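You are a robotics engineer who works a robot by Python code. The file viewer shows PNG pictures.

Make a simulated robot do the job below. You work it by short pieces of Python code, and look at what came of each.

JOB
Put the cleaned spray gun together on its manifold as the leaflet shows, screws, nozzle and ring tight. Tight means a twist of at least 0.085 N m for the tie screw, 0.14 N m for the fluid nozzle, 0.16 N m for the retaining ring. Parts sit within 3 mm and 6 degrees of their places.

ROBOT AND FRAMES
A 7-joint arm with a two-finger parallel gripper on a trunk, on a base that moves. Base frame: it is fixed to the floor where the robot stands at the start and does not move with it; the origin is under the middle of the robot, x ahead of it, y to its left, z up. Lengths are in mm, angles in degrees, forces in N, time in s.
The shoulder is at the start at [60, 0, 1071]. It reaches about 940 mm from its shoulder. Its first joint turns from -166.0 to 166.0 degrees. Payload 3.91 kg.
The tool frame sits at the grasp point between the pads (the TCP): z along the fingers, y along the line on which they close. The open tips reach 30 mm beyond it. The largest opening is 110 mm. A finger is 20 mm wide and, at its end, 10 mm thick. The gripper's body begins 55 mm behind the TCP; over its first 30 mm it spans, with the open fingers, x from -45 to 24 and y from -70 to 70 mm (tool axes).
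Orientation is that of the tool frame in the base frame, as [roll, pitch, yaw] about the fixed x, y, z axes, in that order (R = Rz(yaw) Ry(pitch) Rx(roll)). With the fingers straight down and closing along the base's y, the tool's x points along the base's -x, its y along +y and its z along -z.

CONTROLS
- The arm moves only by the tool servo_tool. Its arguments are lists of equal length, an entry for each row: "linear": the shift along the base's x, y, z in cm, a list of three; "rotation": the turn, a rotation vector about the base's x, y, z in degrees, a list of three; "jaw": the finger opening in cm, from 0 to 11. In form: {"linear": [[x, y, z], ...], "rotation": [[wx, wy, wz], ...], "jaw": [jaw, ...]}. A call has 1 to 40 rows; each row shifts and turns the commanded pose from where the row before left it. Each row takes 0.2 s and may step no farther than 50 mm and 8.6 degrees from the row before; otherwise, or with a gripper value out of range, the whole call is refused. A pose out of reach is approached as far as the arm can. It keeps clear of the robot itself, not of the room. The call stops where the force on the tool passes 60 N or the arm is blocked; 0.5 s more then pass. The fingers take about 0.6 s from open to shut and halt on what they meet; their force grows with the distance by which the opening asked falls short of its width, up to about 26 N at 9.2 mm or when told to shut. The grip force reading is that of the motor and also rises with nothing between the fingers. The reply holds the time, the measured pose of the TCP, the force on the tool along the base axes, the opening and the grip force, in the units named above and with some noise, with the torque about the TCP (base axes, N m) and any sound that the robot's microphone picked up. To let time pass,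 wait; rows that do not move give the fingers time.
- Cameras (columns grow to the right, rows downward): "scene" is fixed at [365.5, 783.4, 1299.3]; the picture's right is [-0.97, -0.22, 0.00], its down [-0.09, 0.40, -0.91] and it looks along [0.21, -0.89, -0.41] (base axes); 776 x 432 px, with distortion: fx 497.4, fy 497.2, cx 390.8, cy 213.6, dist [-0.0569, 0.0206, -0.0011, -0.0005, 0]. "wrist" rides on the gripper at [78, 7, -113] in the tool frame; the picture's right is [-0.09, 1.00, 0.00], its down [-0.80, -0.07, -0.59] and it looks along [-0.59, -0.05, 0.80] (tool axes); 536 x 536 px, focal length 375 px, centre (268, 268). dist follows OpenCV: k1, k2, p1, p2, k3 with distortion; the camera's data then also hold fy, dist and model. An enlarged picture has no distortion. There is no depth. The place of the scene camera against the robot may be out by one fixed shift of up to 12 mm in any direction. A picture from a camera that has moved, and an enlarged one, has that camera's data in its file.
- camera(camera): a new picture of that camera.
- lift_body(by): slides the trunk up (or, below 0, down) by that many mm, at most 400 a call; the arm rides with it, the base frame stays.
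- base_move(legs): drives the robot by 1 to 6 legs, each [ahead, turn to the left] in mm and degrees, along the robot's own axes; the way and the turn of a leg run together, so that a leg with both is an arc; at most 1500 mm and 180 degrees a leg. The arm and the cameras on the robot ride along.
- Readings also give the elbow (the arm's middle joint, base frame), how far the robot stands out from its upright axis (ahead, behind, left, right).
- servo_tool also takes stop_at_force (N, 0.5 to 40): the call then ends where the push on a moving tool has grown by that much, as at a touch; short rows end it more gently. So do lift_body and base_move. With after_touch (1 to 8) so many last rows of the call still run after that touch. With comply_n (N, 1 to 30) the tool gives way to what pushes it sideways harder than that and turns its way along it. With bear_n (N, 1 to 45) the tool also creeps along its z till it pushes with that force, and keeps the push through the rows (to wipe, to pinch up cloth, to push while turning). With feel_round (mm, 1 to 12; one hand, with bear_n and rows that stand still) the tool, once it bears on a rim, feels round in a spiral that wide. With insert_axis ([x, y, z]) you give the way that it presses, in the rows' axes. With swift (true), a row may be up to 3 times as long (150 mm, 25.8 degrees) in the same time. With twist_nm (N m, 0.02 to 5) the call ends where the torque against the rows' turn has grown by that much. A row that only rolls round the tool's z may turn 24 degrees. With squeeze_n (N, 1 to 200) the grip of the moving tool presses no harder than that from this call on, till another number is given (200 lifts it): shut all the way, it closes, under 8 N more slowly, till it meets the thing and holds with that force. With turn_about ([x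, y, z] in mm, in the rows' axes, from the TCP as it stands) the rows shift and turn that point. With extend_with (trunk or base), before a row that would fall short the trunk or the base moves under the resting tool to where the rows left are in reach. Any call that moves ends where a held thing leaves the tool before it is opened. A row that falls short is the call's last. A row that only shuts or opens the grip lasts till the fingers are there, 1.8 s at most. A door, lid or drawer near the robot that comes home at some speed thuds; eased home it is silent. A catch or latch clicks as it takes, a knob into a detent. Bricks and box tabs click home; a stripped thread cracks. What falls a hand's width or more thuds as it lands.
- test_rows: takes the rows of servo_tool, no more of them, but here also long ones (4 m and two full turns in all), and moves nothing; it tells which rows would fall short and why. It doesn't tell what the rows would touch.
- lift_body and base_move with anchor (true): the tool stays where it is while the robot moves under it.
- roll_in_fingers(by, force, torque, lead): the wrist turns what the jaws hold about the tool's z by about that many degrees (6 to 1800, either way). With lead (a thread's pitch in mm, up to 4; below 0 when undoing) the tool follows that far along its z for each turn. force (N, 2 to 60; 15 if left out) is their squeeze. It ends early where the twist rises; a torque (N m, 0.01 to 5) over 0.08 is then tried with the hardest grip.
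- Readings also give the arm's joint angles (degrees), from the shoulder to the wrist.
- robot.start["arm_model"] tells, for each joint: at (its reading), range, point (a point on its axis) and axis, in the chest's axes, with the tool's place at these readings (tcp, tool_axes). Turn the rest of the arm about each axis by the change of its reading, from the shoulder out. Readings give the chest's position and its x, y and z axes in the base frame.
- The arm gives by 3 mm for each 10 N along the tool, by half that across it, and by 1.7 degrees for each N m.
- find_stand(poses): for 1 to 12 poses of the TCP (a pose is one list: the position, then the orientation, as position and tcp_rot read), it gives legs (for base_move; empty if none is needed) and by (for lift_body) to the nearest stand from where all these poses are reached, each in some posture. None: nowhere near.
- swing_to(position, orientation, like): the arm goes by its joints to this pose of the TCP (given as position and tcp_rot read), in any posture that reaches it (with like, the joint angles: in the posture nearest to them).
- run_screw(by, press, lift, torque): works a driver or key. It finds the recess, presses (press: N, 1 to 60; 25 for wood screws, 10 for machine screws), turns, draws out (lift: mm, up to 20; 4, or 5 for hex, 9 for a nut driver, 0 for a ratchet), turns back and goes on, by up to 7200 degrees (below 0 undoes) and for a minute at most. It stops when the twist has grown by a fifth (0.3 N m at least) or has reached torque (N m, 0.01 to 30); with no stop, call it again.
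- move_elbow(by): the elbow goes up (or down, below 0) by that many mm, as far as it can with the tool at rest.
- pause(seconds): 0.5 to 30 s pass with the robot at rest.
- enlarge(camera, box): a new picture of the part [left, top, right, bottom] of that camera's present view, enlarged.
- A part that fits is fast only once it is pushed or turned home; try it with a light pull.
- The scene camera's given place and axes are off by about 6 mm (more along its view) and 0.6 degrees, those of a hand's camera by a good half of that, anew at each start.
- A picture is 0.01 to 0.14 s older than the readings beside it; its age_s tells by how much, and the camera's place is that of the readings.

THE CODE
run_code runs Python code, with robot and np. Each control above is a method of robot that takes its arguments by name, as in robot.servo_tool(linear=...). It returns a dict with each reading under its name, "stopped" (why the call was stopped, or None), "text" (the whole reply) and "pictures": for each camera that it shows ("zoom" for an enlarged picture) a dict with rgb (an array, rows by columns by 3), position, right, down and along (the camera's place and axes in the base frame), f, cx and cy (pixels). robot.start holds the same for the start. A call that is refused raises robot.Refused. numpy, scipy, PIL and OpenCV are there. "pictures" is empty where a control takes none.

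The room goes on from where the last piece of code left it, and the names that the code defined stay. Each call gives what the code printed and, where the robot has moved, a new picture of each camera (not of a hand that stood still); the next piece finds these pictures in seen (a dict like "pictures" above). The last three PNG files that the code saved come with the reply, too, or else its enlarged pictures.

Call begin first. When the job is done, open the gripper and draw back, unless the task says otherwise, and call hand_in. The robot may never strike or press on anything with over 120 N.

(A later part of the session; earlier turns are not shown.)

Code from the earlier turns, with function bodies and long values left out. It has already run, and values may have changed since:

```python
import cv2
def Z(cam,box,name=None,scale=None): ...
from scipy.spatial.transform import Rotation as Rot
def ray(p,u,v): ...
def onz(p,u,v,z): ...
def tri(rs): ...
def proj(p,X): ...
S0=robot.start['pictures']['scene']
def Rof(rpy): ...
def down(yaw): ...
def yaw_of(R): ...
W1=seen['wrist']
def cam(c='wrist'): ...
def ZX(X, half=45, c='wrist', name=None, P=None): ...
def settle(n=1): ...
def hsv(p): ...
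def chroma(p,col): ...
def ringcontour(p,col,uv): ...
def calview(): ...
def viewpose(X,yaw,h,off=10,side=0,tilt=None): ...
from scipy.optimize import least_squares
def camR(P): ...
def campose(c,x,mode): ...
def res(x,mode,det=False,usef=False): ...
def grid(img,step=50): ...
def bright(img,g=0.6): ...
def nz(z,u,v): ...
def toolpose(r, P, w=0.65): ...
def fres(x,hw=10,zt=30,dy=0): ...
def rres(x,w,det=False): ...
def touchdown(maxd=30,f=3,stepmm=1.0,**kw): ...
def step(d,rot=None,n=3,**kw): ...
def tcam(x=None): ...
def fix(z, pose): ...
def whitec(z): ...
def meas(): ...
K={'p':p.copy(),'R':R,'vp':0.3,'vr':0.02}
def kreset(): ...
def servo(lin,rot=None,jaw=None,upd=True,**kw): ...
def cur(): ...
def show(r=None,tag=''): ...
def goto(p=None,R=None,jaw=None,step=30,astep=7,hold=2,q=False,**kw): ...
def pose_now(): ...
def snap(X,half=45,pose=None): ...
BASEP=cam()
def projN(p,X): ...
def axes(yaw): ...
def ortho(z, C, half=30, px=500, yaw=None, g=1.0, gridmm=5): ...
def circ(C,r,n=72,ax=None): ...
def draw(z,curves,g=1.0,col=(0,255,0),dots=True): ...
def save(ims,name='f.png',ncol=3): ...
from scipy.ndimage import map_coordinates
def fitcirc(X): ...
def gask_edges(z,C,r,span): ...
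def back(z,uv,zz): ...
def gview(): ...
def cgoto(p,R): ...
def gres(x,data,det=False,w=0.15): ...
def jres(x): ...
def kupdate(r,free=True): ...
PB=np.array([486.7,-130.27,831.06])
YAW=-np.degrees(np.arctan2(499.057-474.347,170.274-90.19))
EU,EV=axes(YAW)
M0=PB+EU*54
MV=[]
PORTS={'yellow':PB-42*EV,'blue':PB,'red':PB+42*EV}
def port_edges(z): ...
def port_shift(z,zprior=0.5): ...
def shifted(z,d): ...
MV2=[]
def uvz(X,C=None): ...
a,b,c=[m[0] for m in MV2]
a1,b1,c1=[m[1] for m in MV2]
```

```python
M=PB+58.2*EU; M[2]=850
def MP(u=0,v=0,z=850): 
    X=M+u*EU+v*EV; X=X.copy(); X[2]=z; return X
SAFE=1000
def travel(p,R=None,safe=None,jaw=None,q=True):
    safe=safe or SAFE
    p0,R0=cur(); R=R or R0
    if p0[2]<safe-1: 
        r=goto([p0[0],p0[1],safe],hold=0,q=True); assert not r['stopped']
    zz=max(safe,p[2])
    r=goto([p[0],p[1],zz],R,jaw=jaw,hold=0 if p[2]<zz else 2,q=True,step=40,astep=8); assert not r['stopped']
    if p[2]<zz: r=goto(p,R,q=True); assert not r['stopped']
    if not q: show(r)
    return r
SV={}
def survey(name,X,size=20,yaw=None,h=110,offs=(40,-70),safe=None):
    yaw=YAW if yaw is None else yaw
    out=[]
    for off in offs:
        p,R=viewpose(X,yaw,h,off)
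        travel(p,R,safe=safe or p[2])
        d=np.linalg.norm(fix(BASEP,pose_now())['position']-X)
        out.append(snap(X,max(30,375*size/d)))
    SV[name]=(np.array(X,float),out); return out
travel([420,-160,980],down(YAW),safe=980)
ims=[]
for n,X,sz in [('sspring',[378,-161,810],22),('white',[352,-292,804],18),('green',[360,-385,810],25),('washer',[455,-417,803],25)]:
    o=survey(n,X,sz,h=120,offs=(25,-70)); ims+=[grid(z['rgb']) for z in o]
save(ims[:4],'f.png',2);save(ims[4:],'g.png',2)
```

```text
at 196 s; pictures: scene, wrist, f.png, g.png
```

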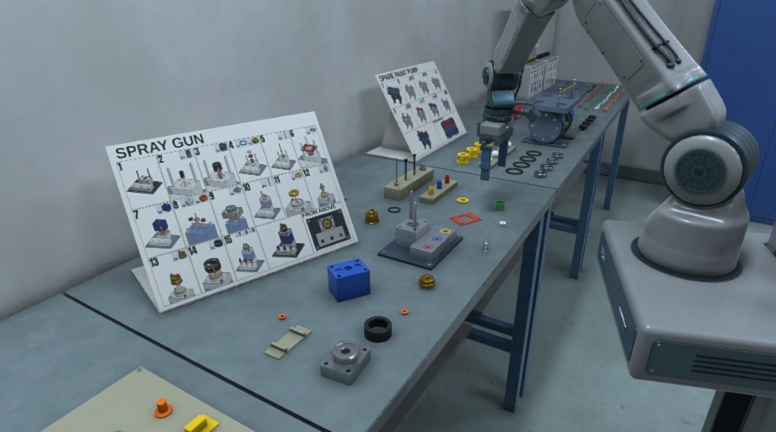

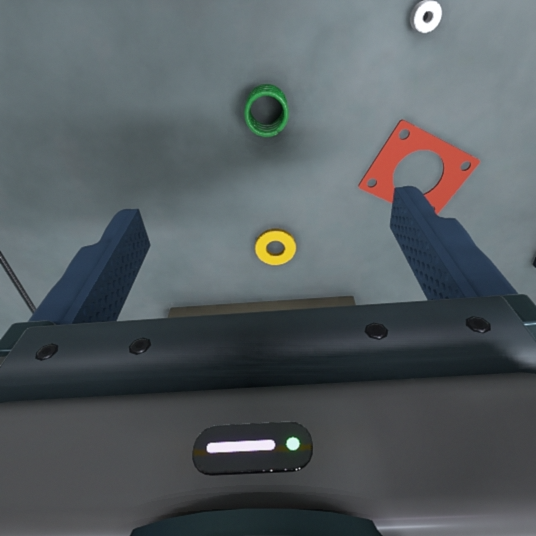

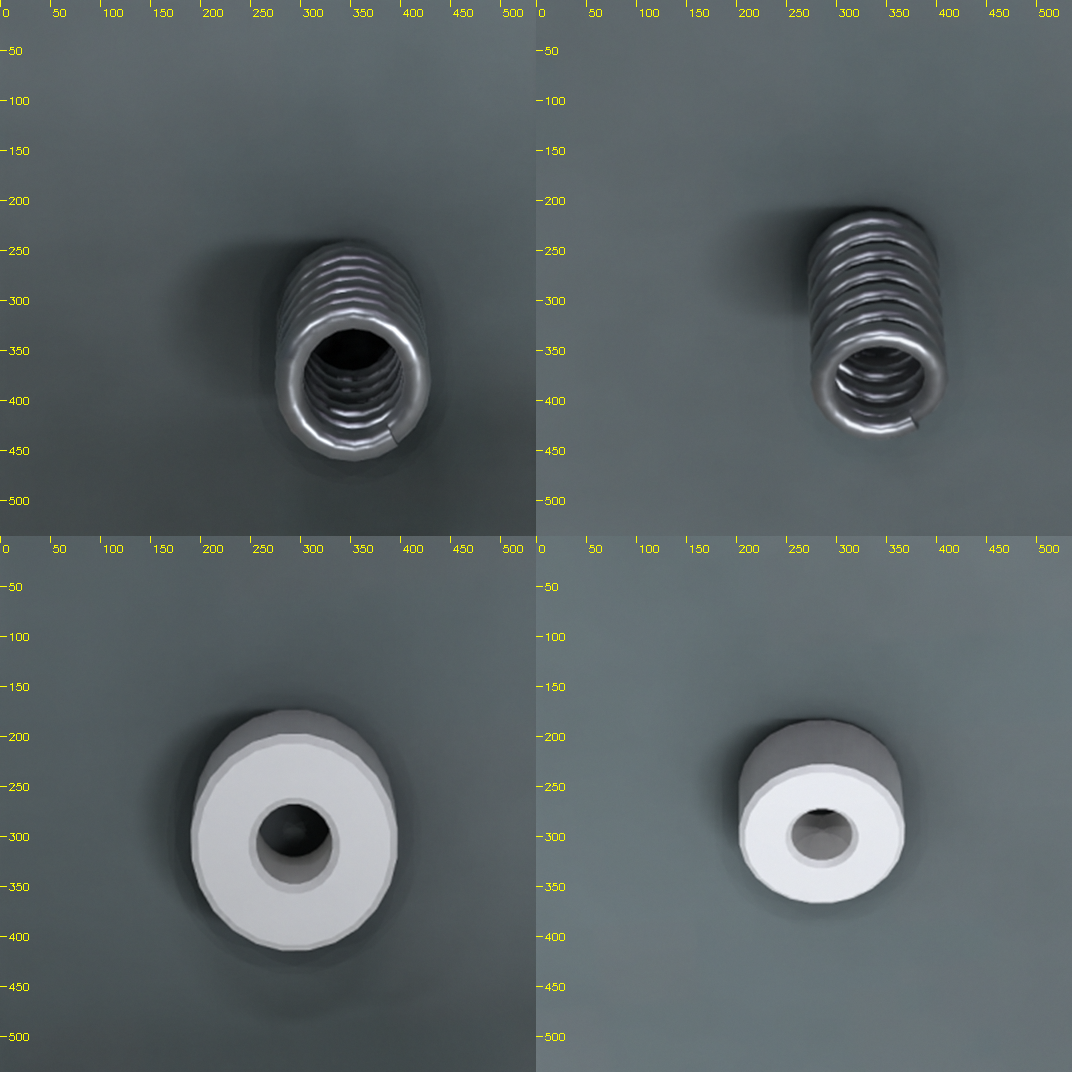

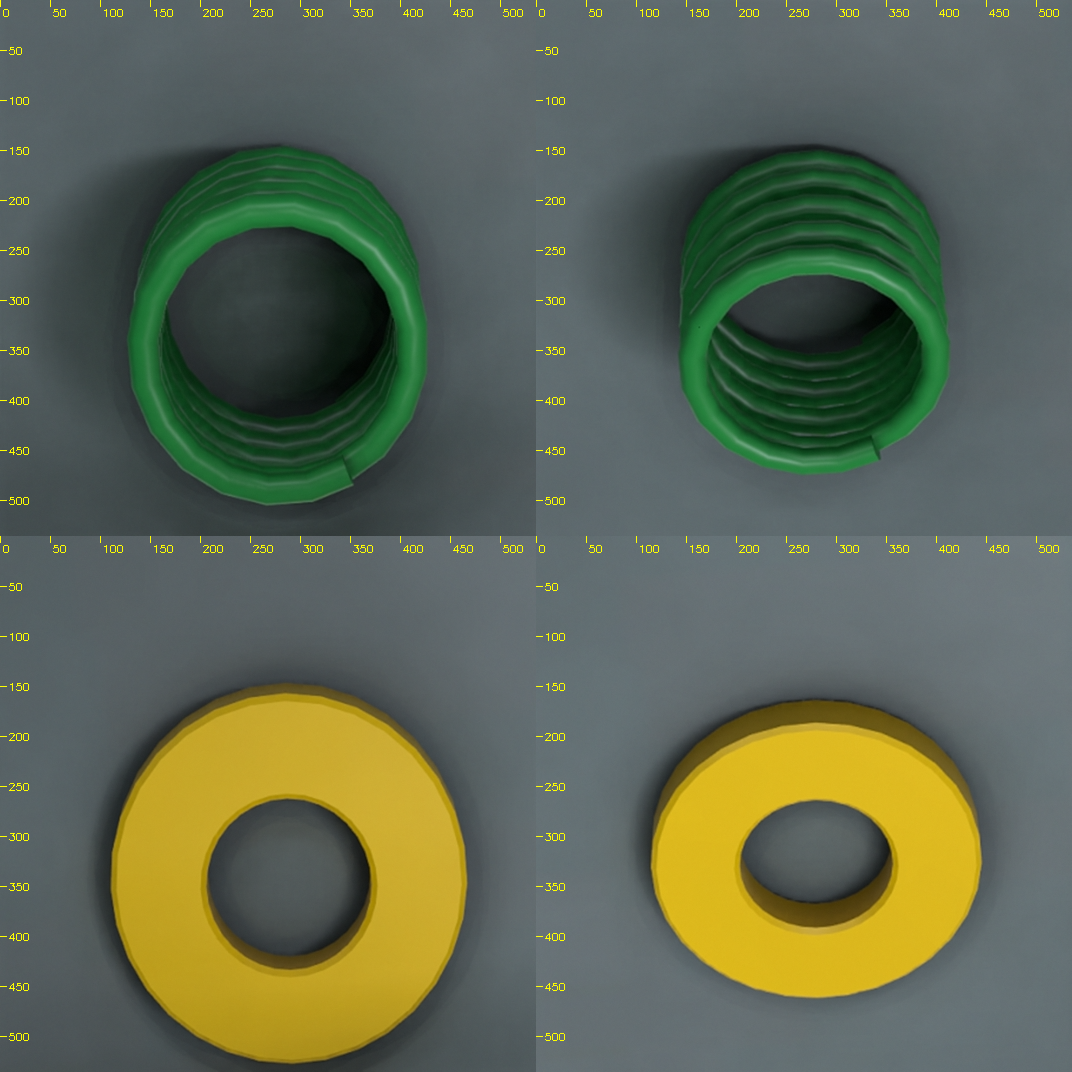

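```python
def ext(z,C,r):
    uv=projN(z,circ(C,r,360)); return uv[:,0].min(),uv[:,0].max(),uv[:,1].min(),uv[:,1].max()
def cyl(z,L,Rr,T,B,X0,z0=800,h=None):
    def f(x):
        a=ext(z,[x[0],x[1],z0+x[3]],x[2]); b=ext(z,[x[0],x[1],z0],x[2])
        return [a[0]-L,a[1]-Rr,b[2]-T,a[3]-B]+([(x[3]-h)*100] if h else [])
    s=least_squares(f,[X0[0],X0[1],10,10]); return s.x
def circfit(z,L,Rr,T,B,zz,X0):
    s=least_squares(lambda x:np.array(ext(z,[x[0],x[1],zz],x[2]))-[L,Rr,T,B],[X0[0],X0[1],10]); return s.x,s.fun
for n,a,b in [('sspring',(276,431,238,461),(275,411,207,437)),('white',(191,398,173,415),(203,369,183,368)),('green',(128,428,146,505),(143,414,144,474)),('washer',(111,467,147,527),(115,446,162,462))]:
    X,o=SV[n]; print(n,cyl(o[0],*a,X),cyl(o[1],*b,X))
print('white hole',circfit(SV['white'][1][0],258,332,268,348,806,SV['white'][0]))
print('washer hole',circfit(SV['washer'][1][0],207,371,263,433,804,SV['washer'][0]))
print('sspring hole',circfit(SV['sspring'][1][0],303,404,329,440,821,SV['sspring'][0]))
print('green hole',circfit(SV['green'][1][0],160,396,226,478,819,SV['green'][0]))
travel([420,-160,980],down(YAW),safe=980)
ims=[]
for n,X,sz in [('piston',[480,-2,808],28),('or1',[502,99,803],16),('ring',[533,161,810],35),('head',[557,249,815],52)]:
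    o=survey(n,X,sz,h=130,offs=(15,-70)); ims+=[grid(bright(z['rgb'],0.75)) for z in o]
save(ims[:4],'f.png',2);save(ims[4:],'g.png',2)
```

```text
sspring [ 386.146 -157.47     5.768   18.722] [ 386.176 -157.316    5.671   18.539]
white [ 354.397 -290.753    6.964    7.058] [ 353.898 -290.839    6.97     7.267]
green [ 365.184 -386.153   12.655   17.976] [ 364.756 -385.982   12.557   18.914]
washer [ 461.717 -417.895   15.483    3.963] [ 461.138 -418.309   15.539    4.236]
white hole (array([ 354.654, -290.821,    2.539]), array([-0.565,  0.565,  0.534, -0.542]))
washer hole (array([ 461.705, -417.896,    7.132]), array([ 0.046, -0.046, -0.043,  0.045]))
sspring hole (array([ 385.747, -157.353,    3.845]), array([-1.648,  1.648,  1.578, -1.611]))
green hole (array([ 364.974, -386.065,   10.068]), array([-1.831,  1.833,  1.72 , -1.816]))
at 209 s; pictures: scene, wrist, f.png, g.png
```

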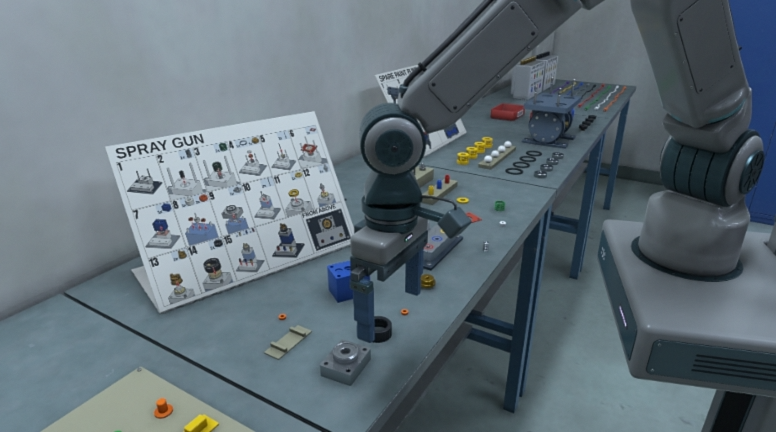

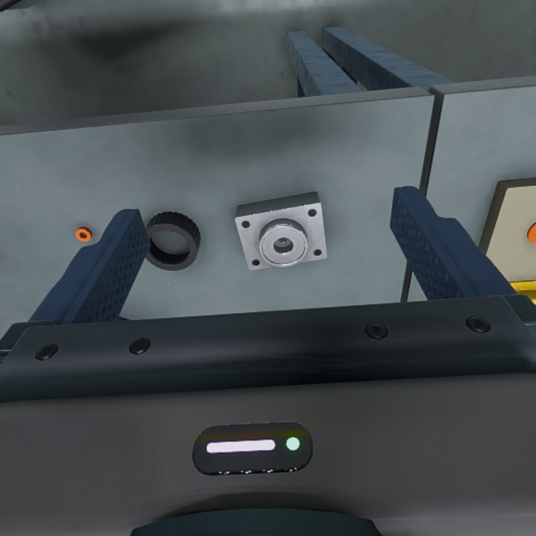

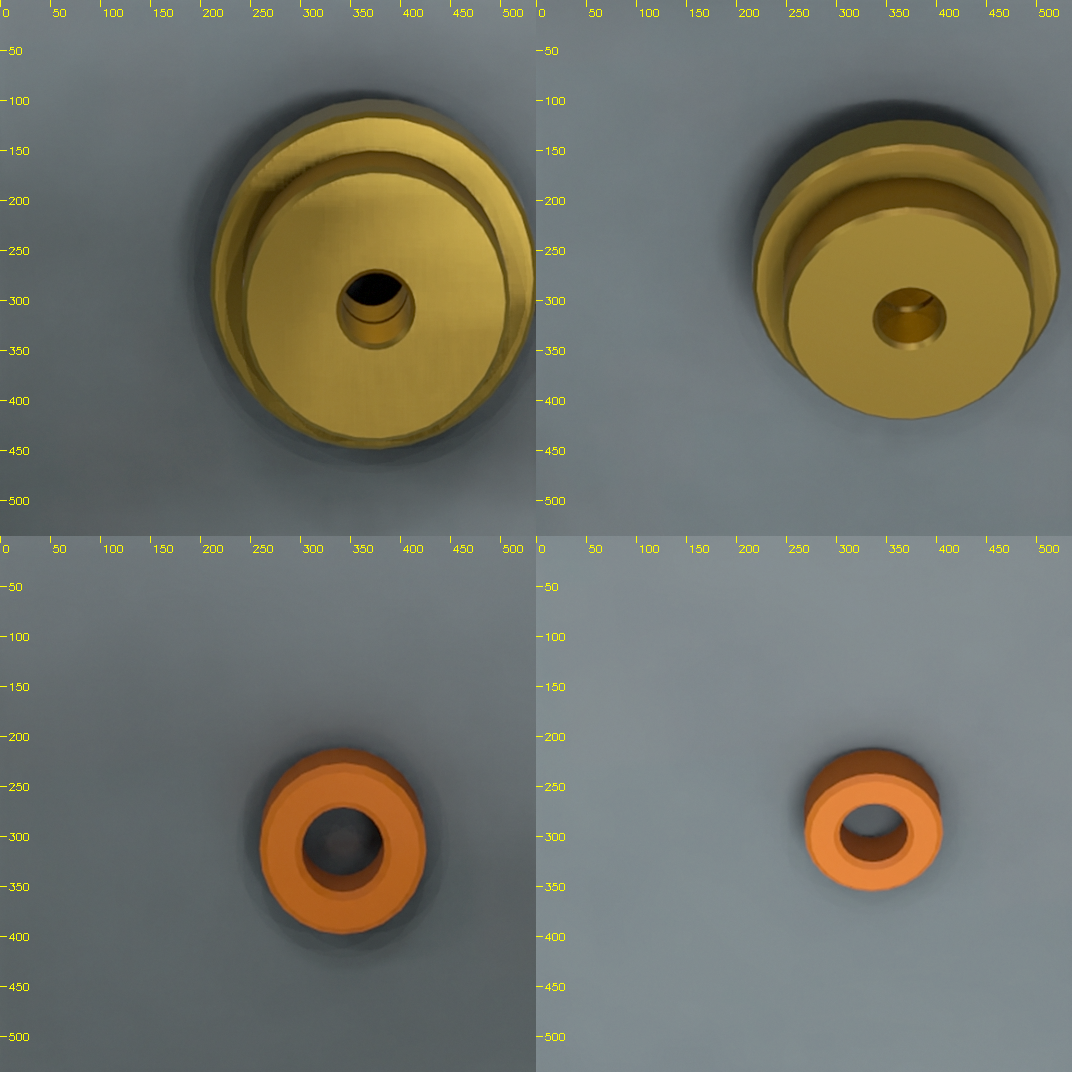

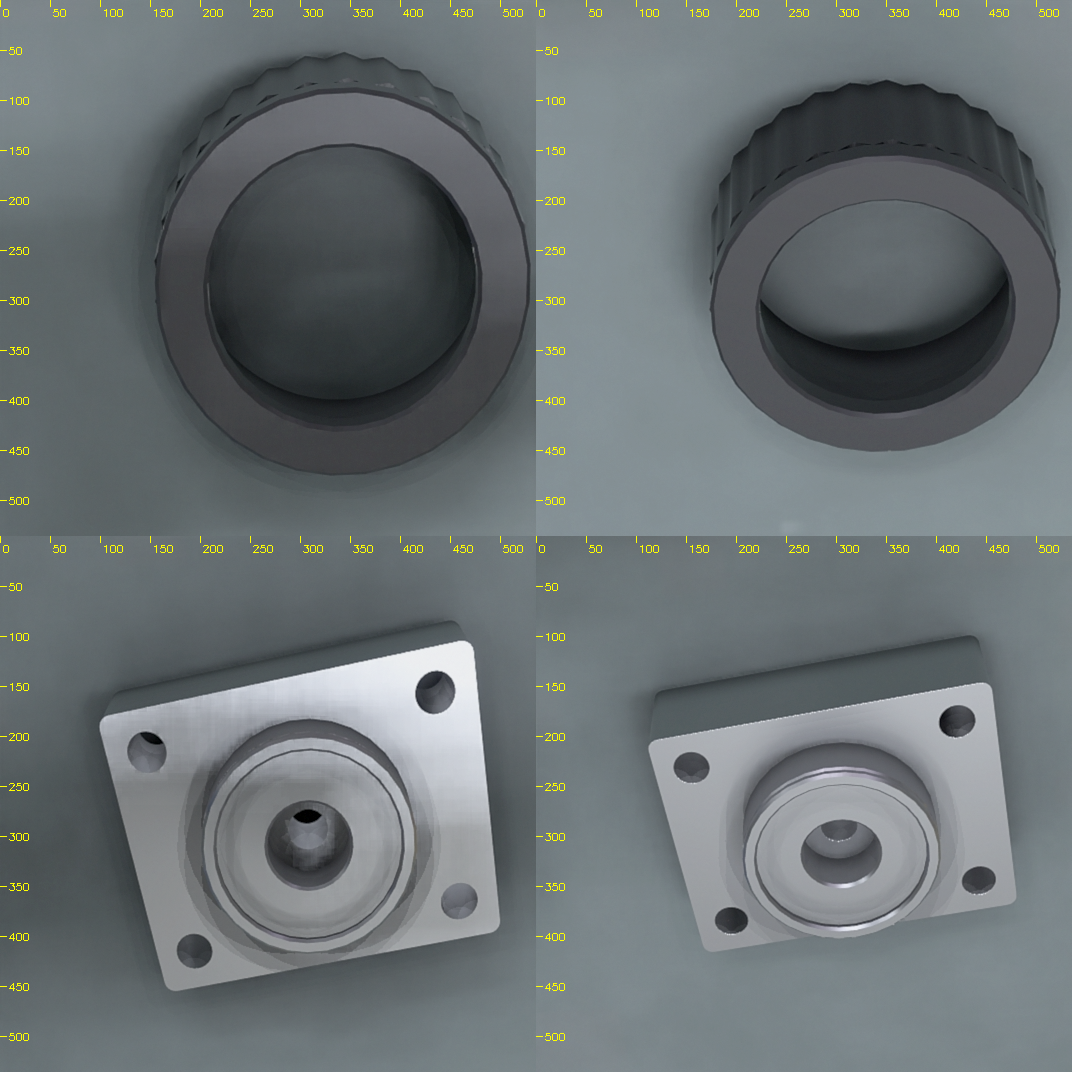

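```python
def tri2(n,p,q):
    X,e=tri([ray(SV[n][1][0],*p),ray(SV[n][1][1],*q)]); return X,np.round(e,2)
for n,a,b in [('or1',(260,427,211,399),(268,407,211,355)),('ring',(155,530,54,476),(175,525,82,452))]:
    X,o=SV[n]; print(n,cyl(o[0],*a,X),cyl(o[1],*b,X))
print('ring hole',circfit(SV['ring'][1][0],204,482,144,432,822,SV['ring'][0]))
Xp=tri2('piston',(376,309),(374,319)); print('piston top',Xp)
zt=Xp[0][2]
print(circfit(SV['piston'][1][0],243,510,172,442,zt,Xp[0]),circfit(SV['piston'][1][1],250,498,207,419,zt,Xp[0]),circfit(SV['piston'][1][0],341,411,273,346,zt,Xp[0]))
def zat(z,Cxy,r,T):
    s=least_squares(lambda x:[ext(z,[Cxy[0],Cxy[1],x[0]],r)[2]-T],[810]); return s.x[0]
z=SV['piston'][1][1]; c,_=circfit(z,250,498,207,419,zt,Xp[0])
print('step base',zat(z,c,c[2],178))
for zz in (808,810,812): print(zz,ext(z,[c[0],c[1],zz],16.5))
print('flange top',zat(z,c,16.5,144),'bottom',zat(z,c,16.5,119))
for p,q in [((147,216),(155.5,232)),((435,156),(421.5,185)),((194.5,415),(195.5,384.5)),((459.5,364.5),(442.5,345)),((309,309.5),(305.5,319))]:
    print('head',tri2('head',p,q))
sc=[ZX([485,2,808],14,'scene')['rgb'],ZX([560,250,815],30,'scene')['rgb']]
ims=[]
for n,X,sz in [('blue',[615,55,835],55),('or2',[699,159,803],18)]:
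    o=survey(n,X,sz,h=150,offs=(-10,-80)); ims+=[grid(bright(z['rgb'],0.75)) for z in o]
save(ims[:4],'f.png',2);save(sc,'g.png',2)
```

```text
or1 [506.641 102.816   6.026   4.311] [506.345 104.09    6.039   4.297]
ring [536.498 169.201  22.084  20.538] [537.224 170.295  22.182  19.518]
ring hole (array([536.178, 169.347,  16.329]), array([-0.371,  0.371,  0.345, -0.376]))
piston top (array([485.806,   7.046, 814.747]), array([0.13, 0.13]))
(array([485.996,   6.881,  12.784]), array([ 1.018, -1.017, -0.96 ,  1.024])) (array([485.476,   7.296,  12.764]), array([-0.505,  0.505,  0.581, -0.613])) (array([485.838,   6.896,   3.405]), array([-0.288,  0.288,  0.278, -0.283]))
step base 808.8137676702033
808 (np.float64(212.90131117054008), np.float64(528.8785153101511), np.float64(141.58719037678202), np.float64(411.4917919417428))
810 (np.float64(212.95075117456267), np.float64(530.6805877264799), np.float64(151.2934732853775), np.float64(422.0056470024353))
812 (np.float64(213.00074158904053), np.float64(532.5027616661234), np.float64(161.1116090626274), np.float64(432.63266486202224))
flange top 808.4993016334496 bottom 803.2559538359583
head (array([540.413, 232.875, 817.078]), array([0.28, 0.28]))
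head (array([550.263, 282.596, 816.762]), array([0.37, 0.37]))
head (array([576.764, 225.511, 815.801]), array([0.28, 0.28]))
head (array([586.271, 275.467, 816.578]), array([0.53, 0.53]))
head (array([563.145, 254.195, 827.363]), array([0.31, 0.31]))
at 216 s; pictures: scene, wrist, f.png, g.png
```

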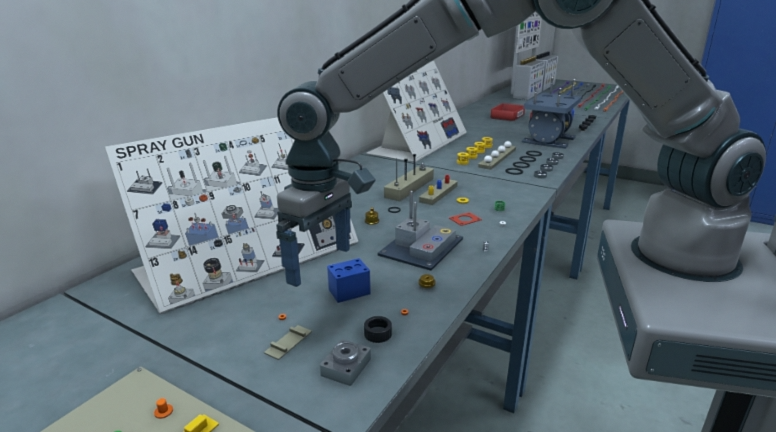

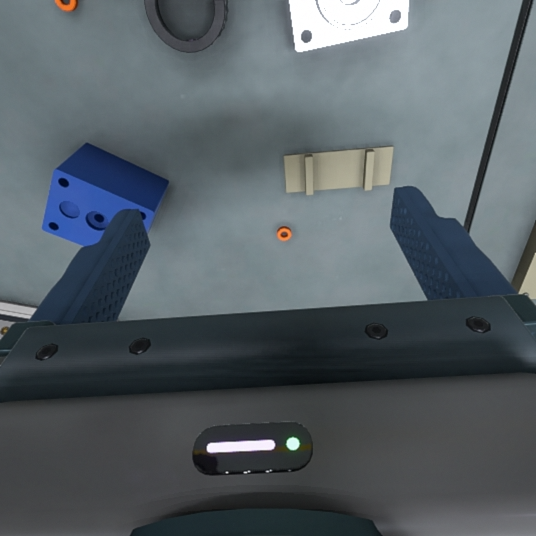

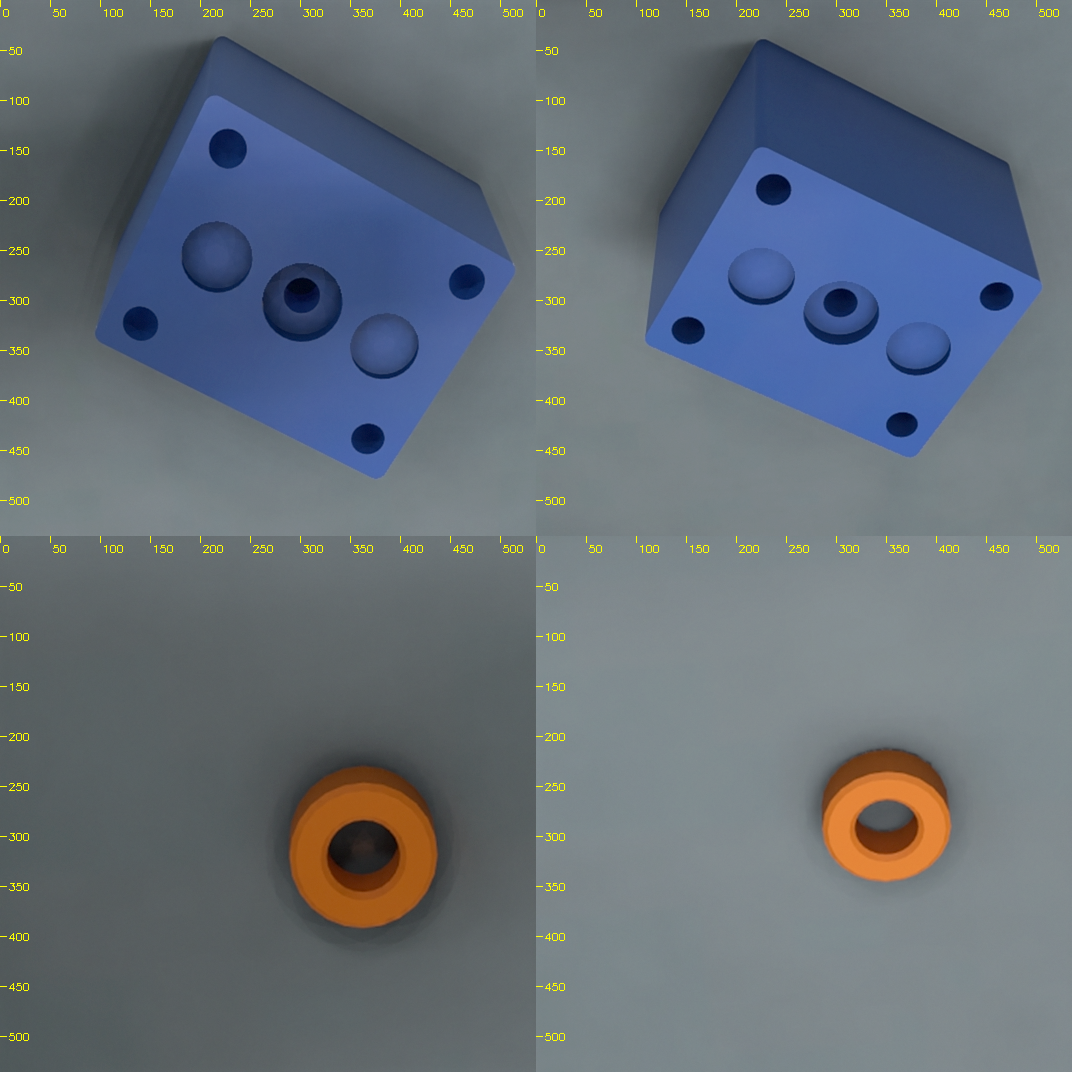

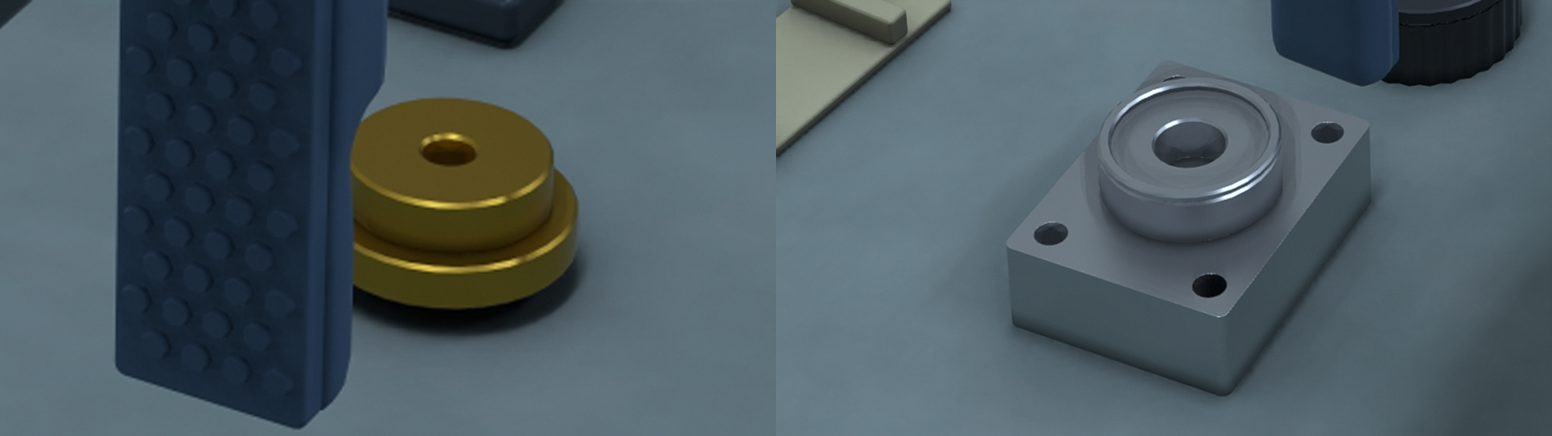

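```python
X,o=SV['or2']; print(cyl(o[0],290,437,230,392,X),cyl(o[1],286,415,213,345,X))
BH=[]
for p,q in [((228,148.5),(237.5,189.5)),((467,282),(460.5,296)),((140.5,323.5),(152.5,330.5)),((368,438.5),(366,424.5)),((302.5,302),(305,313)),((217,257),(225,276)),((384.5,346),(382.5,348.5))]:
    t=tri2('blue',p,q); print(t); BH.append(t[0])
for zz in (846,848,850):
    z=SV['blue'][1][0]; H=back(z,np.array([(228,148.5),(467,282),(140.5,323.5),(368,438.5)]),zz); print(zz,np.linalg.norm(H[0]-H[1]),np.linalg.norm(H[0]-H[2]),np.linalg.norm(H[0]-H[3]),np.hypot(50,36),H.mean(0),np.degrees(np.arctan2(*(H[1]-H[0]+H[3]-H[2])[1::-1])))
print([circfit(z,*e,848,[620,60])[0] for e in [(262,343,263,341),(181,252,221,293),(350,419,313,379),(209,247,128,168)]])
for zz in (816,818,820):
    z=SV['head'][1][0]; H=back(z,np.array([(147,216),(435,156),(194.5,415),(459.5,364.5)]),zz); print(zz,np.linalg.norm(H[0]-H[1]),np.linalg.norm(H[0]-H[2]),np.linalg.norm(H[0]-H[3]),np.hypot(50,36),H.mean(0),np.degrees(np.arctan2(*(H[1]-H[0]+H[3]-H[2])[1::-1])))
W1f=fix(W1,(np.array([560.1,-330.4,1130.8]),down(0)))
A=onz(W1f,440,158,800);B=onz(W1f,341,265,800); print('leaflet corner',A,B)
o,d=ray(S0,315,111); n=np.cross(B-A,[0,0,1]); t=((A-o)@n)/(d@n); print('top',o+t*d)
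for n,u,zz in [('keytip',(224,286),803),('keybend',(271,257),803),('keyshort',(260,241),803),('oring',(279,140),803),('cap',(343,170),825),('needle',(201,171),840),('scr1',(158,160),832),('scr2',(112.5,151.5),832),('noz',(64,143),840),('py',(187,80),835),('pb',(136,69),835),('pr',(84,57),835)]:
    print(n,onz(W1f,*u,zz))
```

```text
[705.399 164.778   5.986   4.241] [704.185 165.57    6.027   3.942]
(array([587.823,  58.884, 851.023]), array([0.41, 0.41]))
(array([626.693,  90.528, 849.918]), array([0.32, 0.32]))
(array([610.856,  31.153, 850.478]), array([0.5, 0.5]))
(array([649.773,  62.778, 849.559]), array([0.37, 0.37]))
(array([618.518,  60.869, 850.433]), array([0.36, 0.36]))
(array([604.821,  49.377, 850.143]), array([0.39, 0.39]))
(array([632.618,  72.245, 849.995]), array([0.38, 0.38]))
846 50.84270067740283 36.621772417804046 62.61297713950078 61.61168720299745 [620.122  59.945 846.   ] 39.57145746348269
848 50.44900091341776 36.33819221916181 62.128134399170534 61.61168720299745 [619.419  60.172 848.   ] 39.57145746348267
850 50.05530114943267 36.05461202051956 61.64329165884017 61.61168720299745 [618.715  60.399 850.   ] 39.57145746348268
[array([619.397,  60.197,   7.602]), array([605.417,  48.536,   6.634]), array([633.408,  71.712,   6.644]), array([588.359,  58.141,   3.377])]
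816 50.9764470067653 36.78278262013588 62.961442749515534 61.61168720299745 [563.667 254.431 816.   ] 78.84212170481429
818 50.56567070914236 36.486381122028924 62.45408945472396 61.61168720299745 [563.113 254.604 818.   ] 78.84212170481443
820 50.15489441151949 36.18997962392229 61.946736159932605 61.61168720299745 [562.558 254.776 820.   ] 78.84212170481436
leaflet corner [ 662.095 -124.12   800.   ] [ 815.366 -240.795  800.   ]
top [ 754.44  -194.416 1071.074]
keytip [ 837.23  -419.766  803.   ]
keybend [ 789.479 -343.305  803.   ]
keyshort [ 760.683 -356.533  803.   ]
oring [ 621.83  -320.196  803.   ]
cap [ 656.612 -247.229  825.   ]
needle [ 637.252 -411.623  840.   ]
scr1 [ 623.084 -459.723  832.   ]
scr2 [ 608.963 -508.14   832.   ]
noz [ 592.716 -554.002  840.   ]
py [ 543.744 -408.4    835.   ]
pb [ 529.673 -456.429  835.   ]
pr [ 515.141 -503.563  835.   ]
at 216 s; pictures: none, as the robot has not moved
```

```python
travel([540,-50,1000],down(YAW),safe=1000)
travel([540,-200,1000],down(YAW),safe=1000)
ims=[]
for n,X,sz,h,offs in [('cap',[655,-247,815],36,175,(-20,-100)),('oring',[622,-320,802],28,188,(-10,-100))]:
    o=survey(n,X,sz,h=h,offs=offs); ims+=[grid(bright(z['rgb'],0.75)) for z in o]
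save(ims,'f.png',2)
RK=[];ims=[]
for yaw,p in [(YAW,[600,-470,1030]),(YAW,[470,-430,1050])]:
    travel(p,down(yaw),safe=1030)
    o=[snap([637,-412,880],75),snap([616,-484,875],85),snap([593,-554,845],40),snap([529,-456,830],90)]
    RK.append(o); ims+=[grid(bright(z['rgb'],0.75)) for z in o]
save([ims[i] for i in (0,1,4,5)],'g.png',2);save([ims[i] for i in (2,3,6,7)],'h.png',2)
```

```text
at 229 s; pictures: scene, wrist, f.png, g.png, h.png
```

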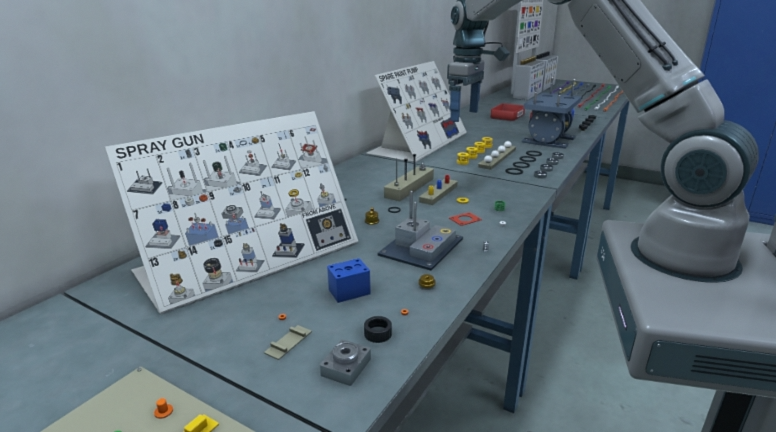

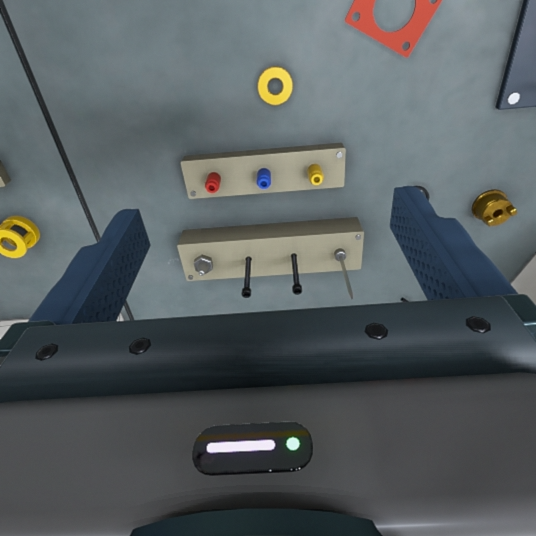

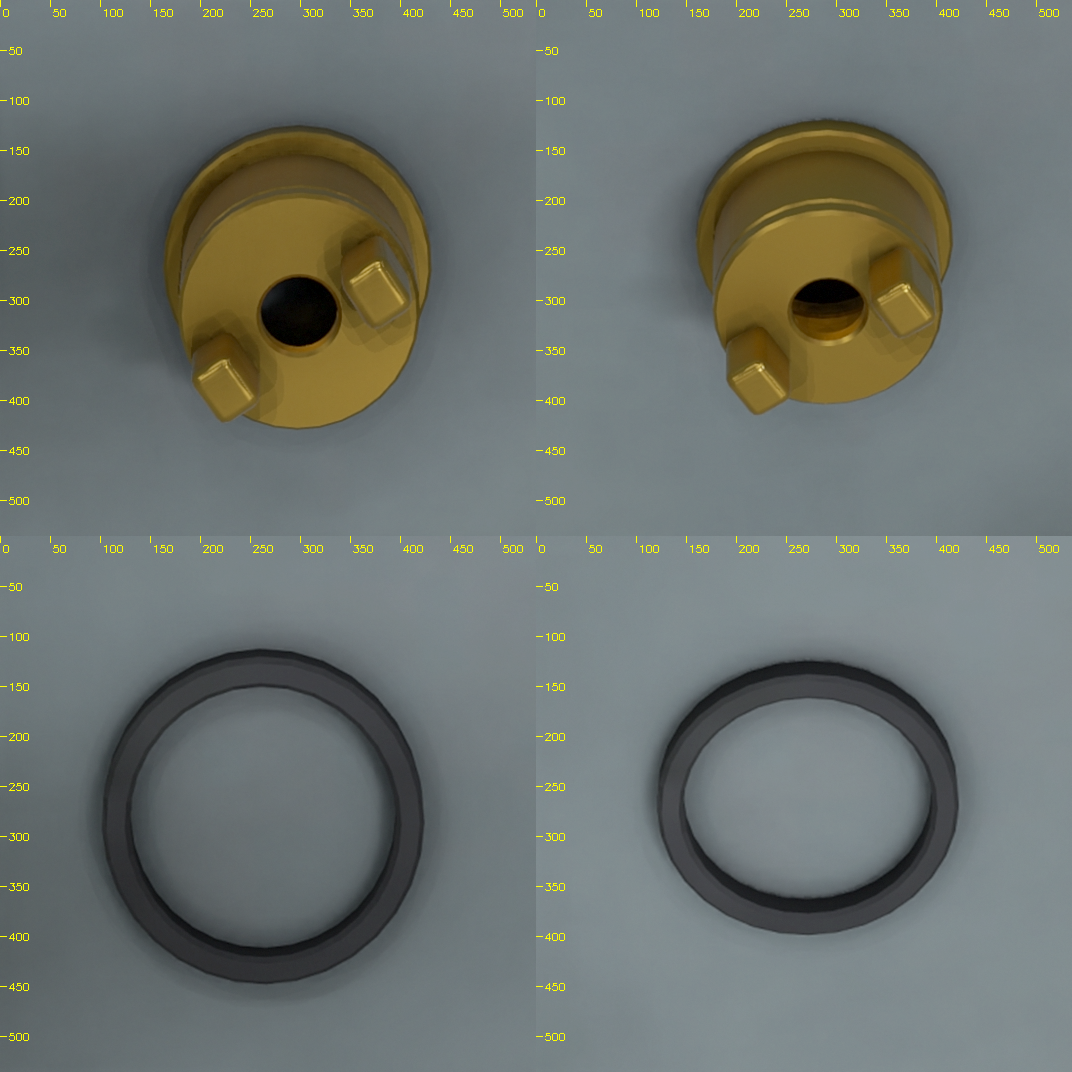

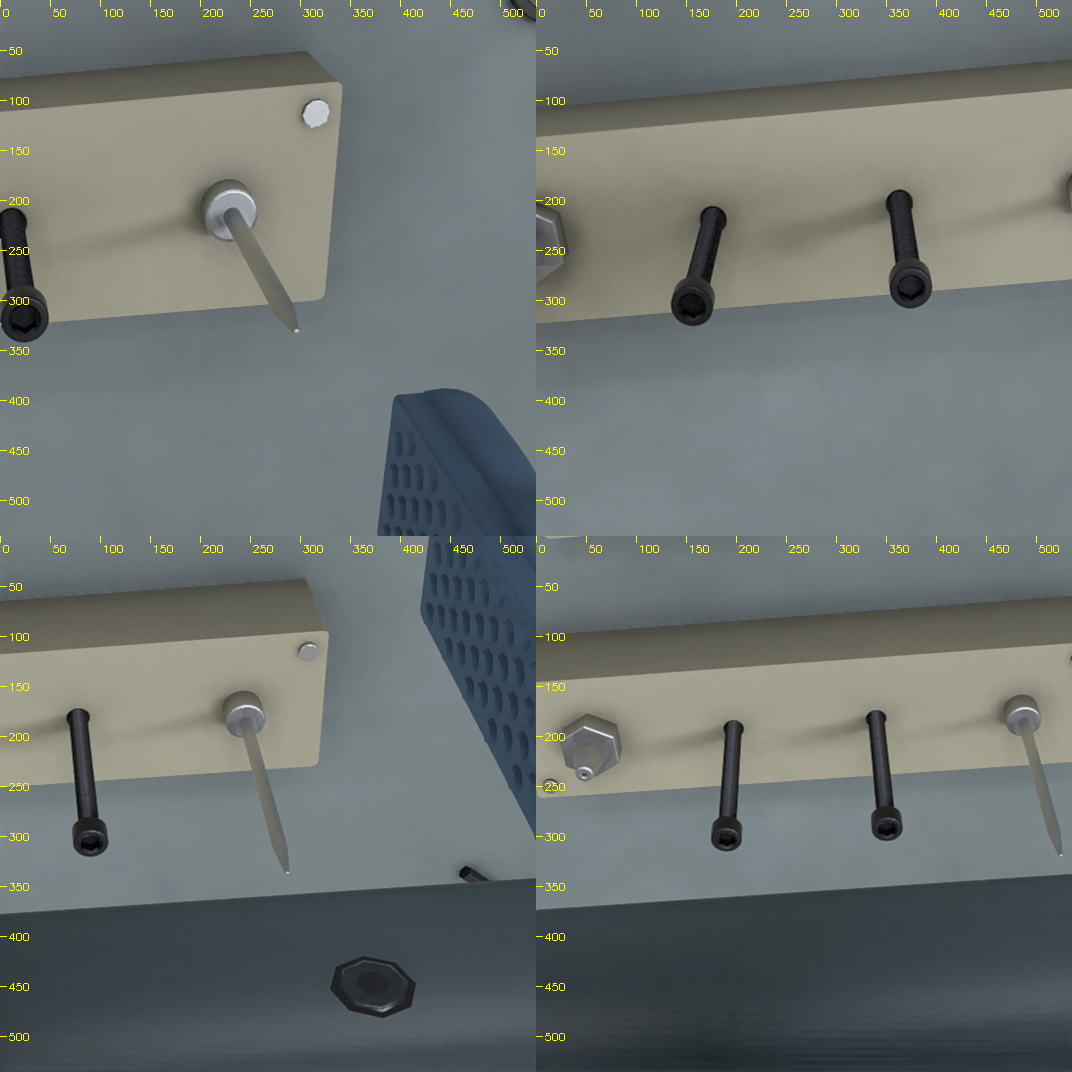

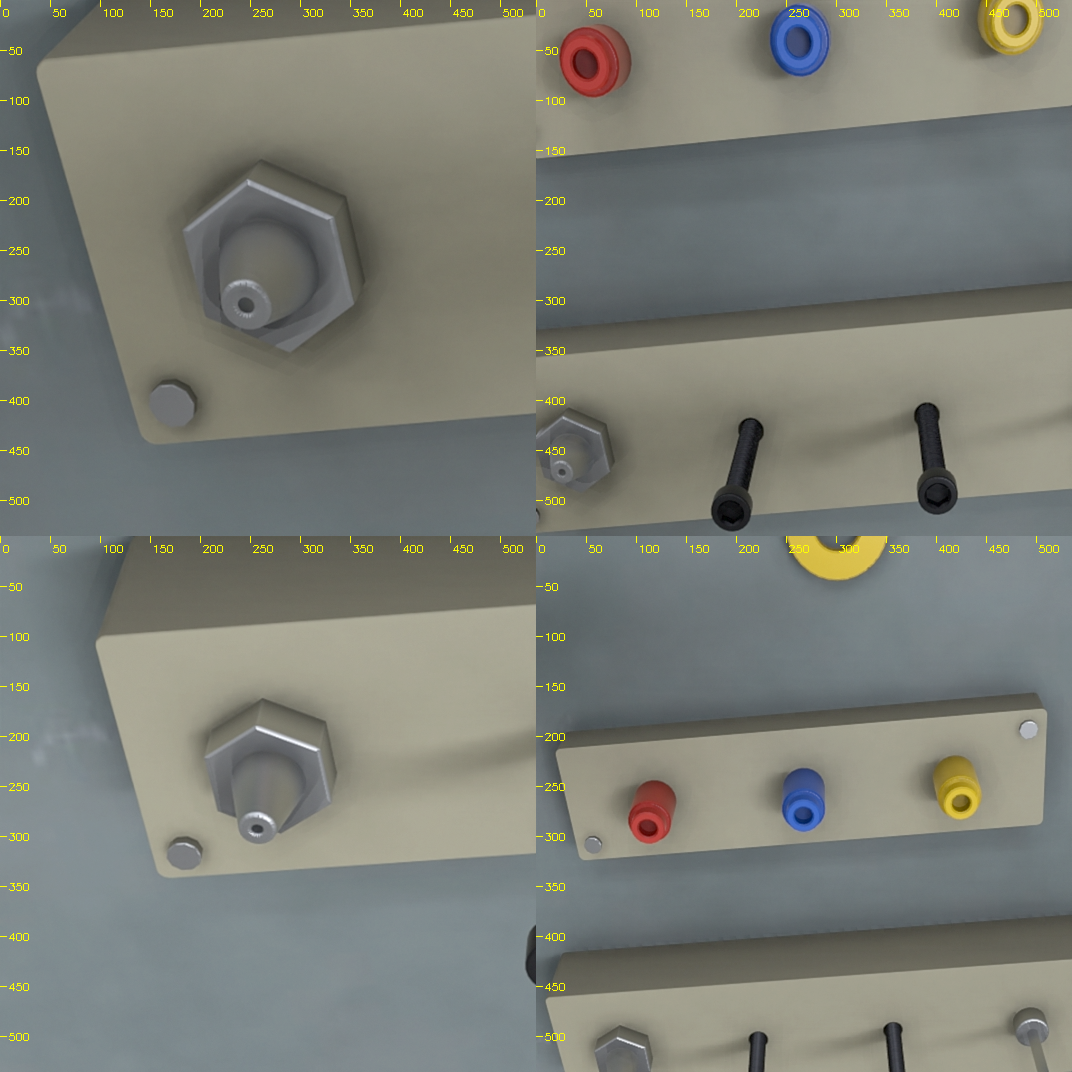

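```python
X,o=SV['oring']; print('oring',cyl(o[0],102,424,113,448,X),cyl(o[1],121,423,124,399,X),circfit(o[0],131,395,151,421,803,X))
print('cap top',tri2('cap',(299,313),(291,311)),tri2('cap',(225,391),(222,389)),tri2('cap',(380,295),(368,310)))
z=SV['cap'][1][0]; print(circfit(z,180,419,195,429,822,X),circfit(z,164,431,127,400,802,X))
def t3(i,p,q): 
    X,e=tri([ray(RK[0][i],*p),ray(RK[1][i],*q)]); return X.round(1),np.round(e,2)
print('needle tip',t3(0,(296.5,331),(287.5,336)),'collar',t3(0,(231,214),(245,183)),'rackbolt',t3(0,(316,114),(308.5,116)))
print('scr1',t3(1,(375,287),(351,291)),t3(1,(363,203),(340,183)),'scr2',t3(1,(156,305),(191,302)),t3(1,(177,219),(198,193)))
print('noz tip',t3(2,(246,305),(257.5,293)),'hex',t3(2,(248,180),(258,191)),t3(2,(333,218),(320,214)),t3(2,(184,232),(205,221)),t3(2,(353,305),(329,266)),'base',t3(2,(261,160),(262,163)),'rack',t3(2,(38,63),(97,102)))
print('plugs',t3(3,(50,63),(112,291)),t3(3,(263,42),(267.5,279)),t3(3,(480,18),(425,266)))
z=RK[1][3]; print(back(z,np.array([(21,213),(510,174)]),812),back(z,np.array([(21,213),(510,174)]),815))
```

```text
oring [ 623.449 -321.242   15.972    3.056] [ 622.118 -320.046   15.968    2.98 ] (array([ 623.43 , -321.236,   13.155]), array([-0.565,  0.566,  0.543, -0.572]))
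cap top (array([ 660.597, -245.221,  818.71 ]), array([0.3, 0.3])) (array([ 663.688, -256.684,  826.872]), array([0.23, 0.23])) (array([ 659.501, -234.124,  826.611]), array([0.37, 0.37]))
(array([ 659.879, -244.603,   15.236]), array([-0.06 ,  0.06 ,  0.06 , -0.064])) (array([ 660.685, -244.854,   18.254]), array([-2.134,  2.135,  2.082, -2.233]))
needle tip (array([ 641.1, -412. ,  903.6]), array([0.29, 0.29])) collar (array([ 640.9, -411.9,  833.2]), array([0.37, 0.37])) rackbolt (array([ 628.1, -387.8,  828.1]), array([0.32, 0.32]))
scr1 (array([ 626.2, -460.7,  885.2]), array([0.48, 0.48])) (array([ 625.5, -460.4,  827. ]), array([0.58, 0.58])) scr2 (array([ 610.9, -509. ,  885.9]), array([0.81, 0.81])) (array([ 610.4, -508.7,  827.1]), array([0.78, 0.78]))
noz tip (array([ 595.7, -557.3,  847.8]), array([0.86, 0.86])) hex (array([ 585.1, -553.6,  835.1]), array([0.95, 0.95])) (array([ 593.2, -546.5,  834.7]), array([0.86, 0.86])) (array([ 587.9, -565.1,  833.8]), array([0.87, 0.87])) (array([ 604.3, -550.6,  833.1]), array([0.69, 0.69])) base (array([ 585.1, -554. ,  826.7]), array([0.79, 0.79])) rack (array([ 564.5, -573.4,  826.4]), array([0.87, 0.87]))
plugs (array([ 515.6, -505.7,  833.9]), array([0.73, 0.73])) (array([ 530.7, -457.5,  833.9]), array([0.64, 0.64])) (array([ 545.3, -409.1,  834.4]), array([0.51, 0.51]))
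[[ 487.803 -526.893  812.   ]
 [ 535.919 -374.303  812.   ]] [[ 487.015 -525.822  815.   ]
 [ 534.727 -374.512  815.   ]]
at 229 s; pictures: none, as the robot has not moved
```

```python
def gradimg(z,s=1.2):
    a=cv2.GaussianBlur(np.sqrt(z['rgb'].astype(np.float32)+4)*16,(0,0),s)
    return cv2.Sobel(a,cv2.CV_32F,1,0)/8,cv2.Sobel(a,cv2.CV_32F,0,1)/8
def arcpts(z,C,circs,n=90):
    # circs: (r, z, side[, du, dv]) ; side 'all','near','far' as seen from the camera
    Pn=[];Nn=[]
    for c in circs:
        r,zz,side=c[:3]; cc=np.array([C[0],C[1],zz],float)
        if len(c)>3: cc=cc+np.r_[c[3][:2],0]
        t=np.linspace(0,2*np.pi,max(24,int(n*min(1,r/8))),endpoint=False); d=np.c_[np.cos(t),np.sin(t),0*t]
        e=z['position']-cc; e[2]=0; e/=np.linalg.norm(e); k=d@e
        if isinstance(side,str): m={'all':k>-2,'near':k>0.0,'far':k<0.0,'near2':k>0.55,'far2':k<-0.55,'ends':np.abs(k)>0.55,'sides':np.abs(k)<0.5}[side]
        else: m=(k>=side[0])&(k<=side[1])
        Pn.append(cc+r*d[m]); Nn.append(d[m])
    return np.vstack(Pn),np.vstack(Nn)
def fitpts(z,X,N,search=3,cap=12):
    gx,gy=gradimg(z); uv=projN(z,X); T=np.cross(N,[0,0,1.]); tv=projN(z,X+0.05*T)-uv; nv=np.c_[-tv[:,1],tv[:,0]]; nv/=np.linalg.norm(nv,axis=1)[:,None]
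    def sc(d):
        u=projN(z,X+np.array([d[0],d[1],0])); i=np.clip(np.round(u[:,1]).astype(int),0,gx.shape[0]-1); j=np.clip(np.round(u[:,0]).astype(int),0,gx.shape[1]-1)
        g=np.linalg.norm(gx[i,j]*nv[:,:1]+gy[i,j]*nv[:,1:],axis=1); return np.minimum(g,cap).mean()
    best=np.zeros(2)
    for rng,st in ((search,0.15),(0.2,0.04)):
        gr=np.arange(-rng,rng+1e-6,st); S=np.array([[sc(best+[a,b]) for b in gr] for a in gr]); S=cv2.GaussianBlur(S,(0,0),0.7)
        i,j=np.unravel_index(S.argmax(),S.shape); best=best+[gr[i],gr[j]]
    return np.r_[best,0],S.max()
def fitc(z,C,circs,search=3,g=0.75):
    X,N=arcpts(z,C,circs); d,s=fitpts(z,X,N,search)
    return np.array(C,float)+d,draw(z,[X[::2]+d],g),s
def snapmm(X,size,pose=None):
    pose=pose or pose_now()
    d=np.linalg.norm(fix(BASEP,pose)['position']-np.array(X))
    return snap(X,max(35,375*size/d),pose)
def intool(X):
    p,R=pose_now(); return R.inv().apply(np.array(X,float)-p)
def center_on(C,circs,size,tol=0.45,off=(0,0),iters=3,search=3):
    # moves the TCP (plus tool offset off) over the seen centre
    for i in range(iters):
        z=snapmm([C[0],C[1],circs[0][1]],size); C,im,s=fitc(z,C,circs,search)
        p,R=pose_now(); d=C-p-R.apply([off[0],off[1],0]); d[2]=0
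        print('  seen',C[:2].round(2),'err',d[:2].round(2),'score %.1f'%s)
        if np.abs(d).max()<tol or i==iters-1: break
        step(d,upd=False)
    return C,im
def grip(sq,n=4):
    r=servo([[0,0,0]]*n,jaw=0,squeeze_n=sq); r=servo([[0,0,0]]*3,jaw=0); show(r,'grip'); return r
Y1=YAW-8
C=np.array([386.1,-157.4,800]); 
travel([C[0],C[1],900],down(Y1),safe=1000,jaw=3)
goto([C[0],C[1],860],q=True)
SS=[(5.7,817.8,'far'),(3.85,817.8,'all'),(5.7,801,'near2')]
C,im=center_on(C,SS,20)
goto([C[0],C[1],840.5])
C,im2=center_on(C,SS,20)
save([im,im2])
```

```text
  seen [ 387.04 -157.96] err [ 1.22 -0.69] score 8.6
  seen [ 386.63 -157.92] err [-0.41  0.04] score 8.9
 t 235.0 p [387.2, -157.3, 840.5] K [ 386.5 -157.9  840.5] yaw -24.9 tilt(-0.1,-0.0) F [0.26, -0.22, -0.17] T [0.01, -0.02, 0.03] w 30.5 g 0.0 
  seen [ 386.52 -157.06] err [-0.02  0.83] score 8.9
  seen [ 386.37 -157.51] err [-0.15 -0.45] score 8.7
at 236 s; pictures: scene, wrist, f.png
```

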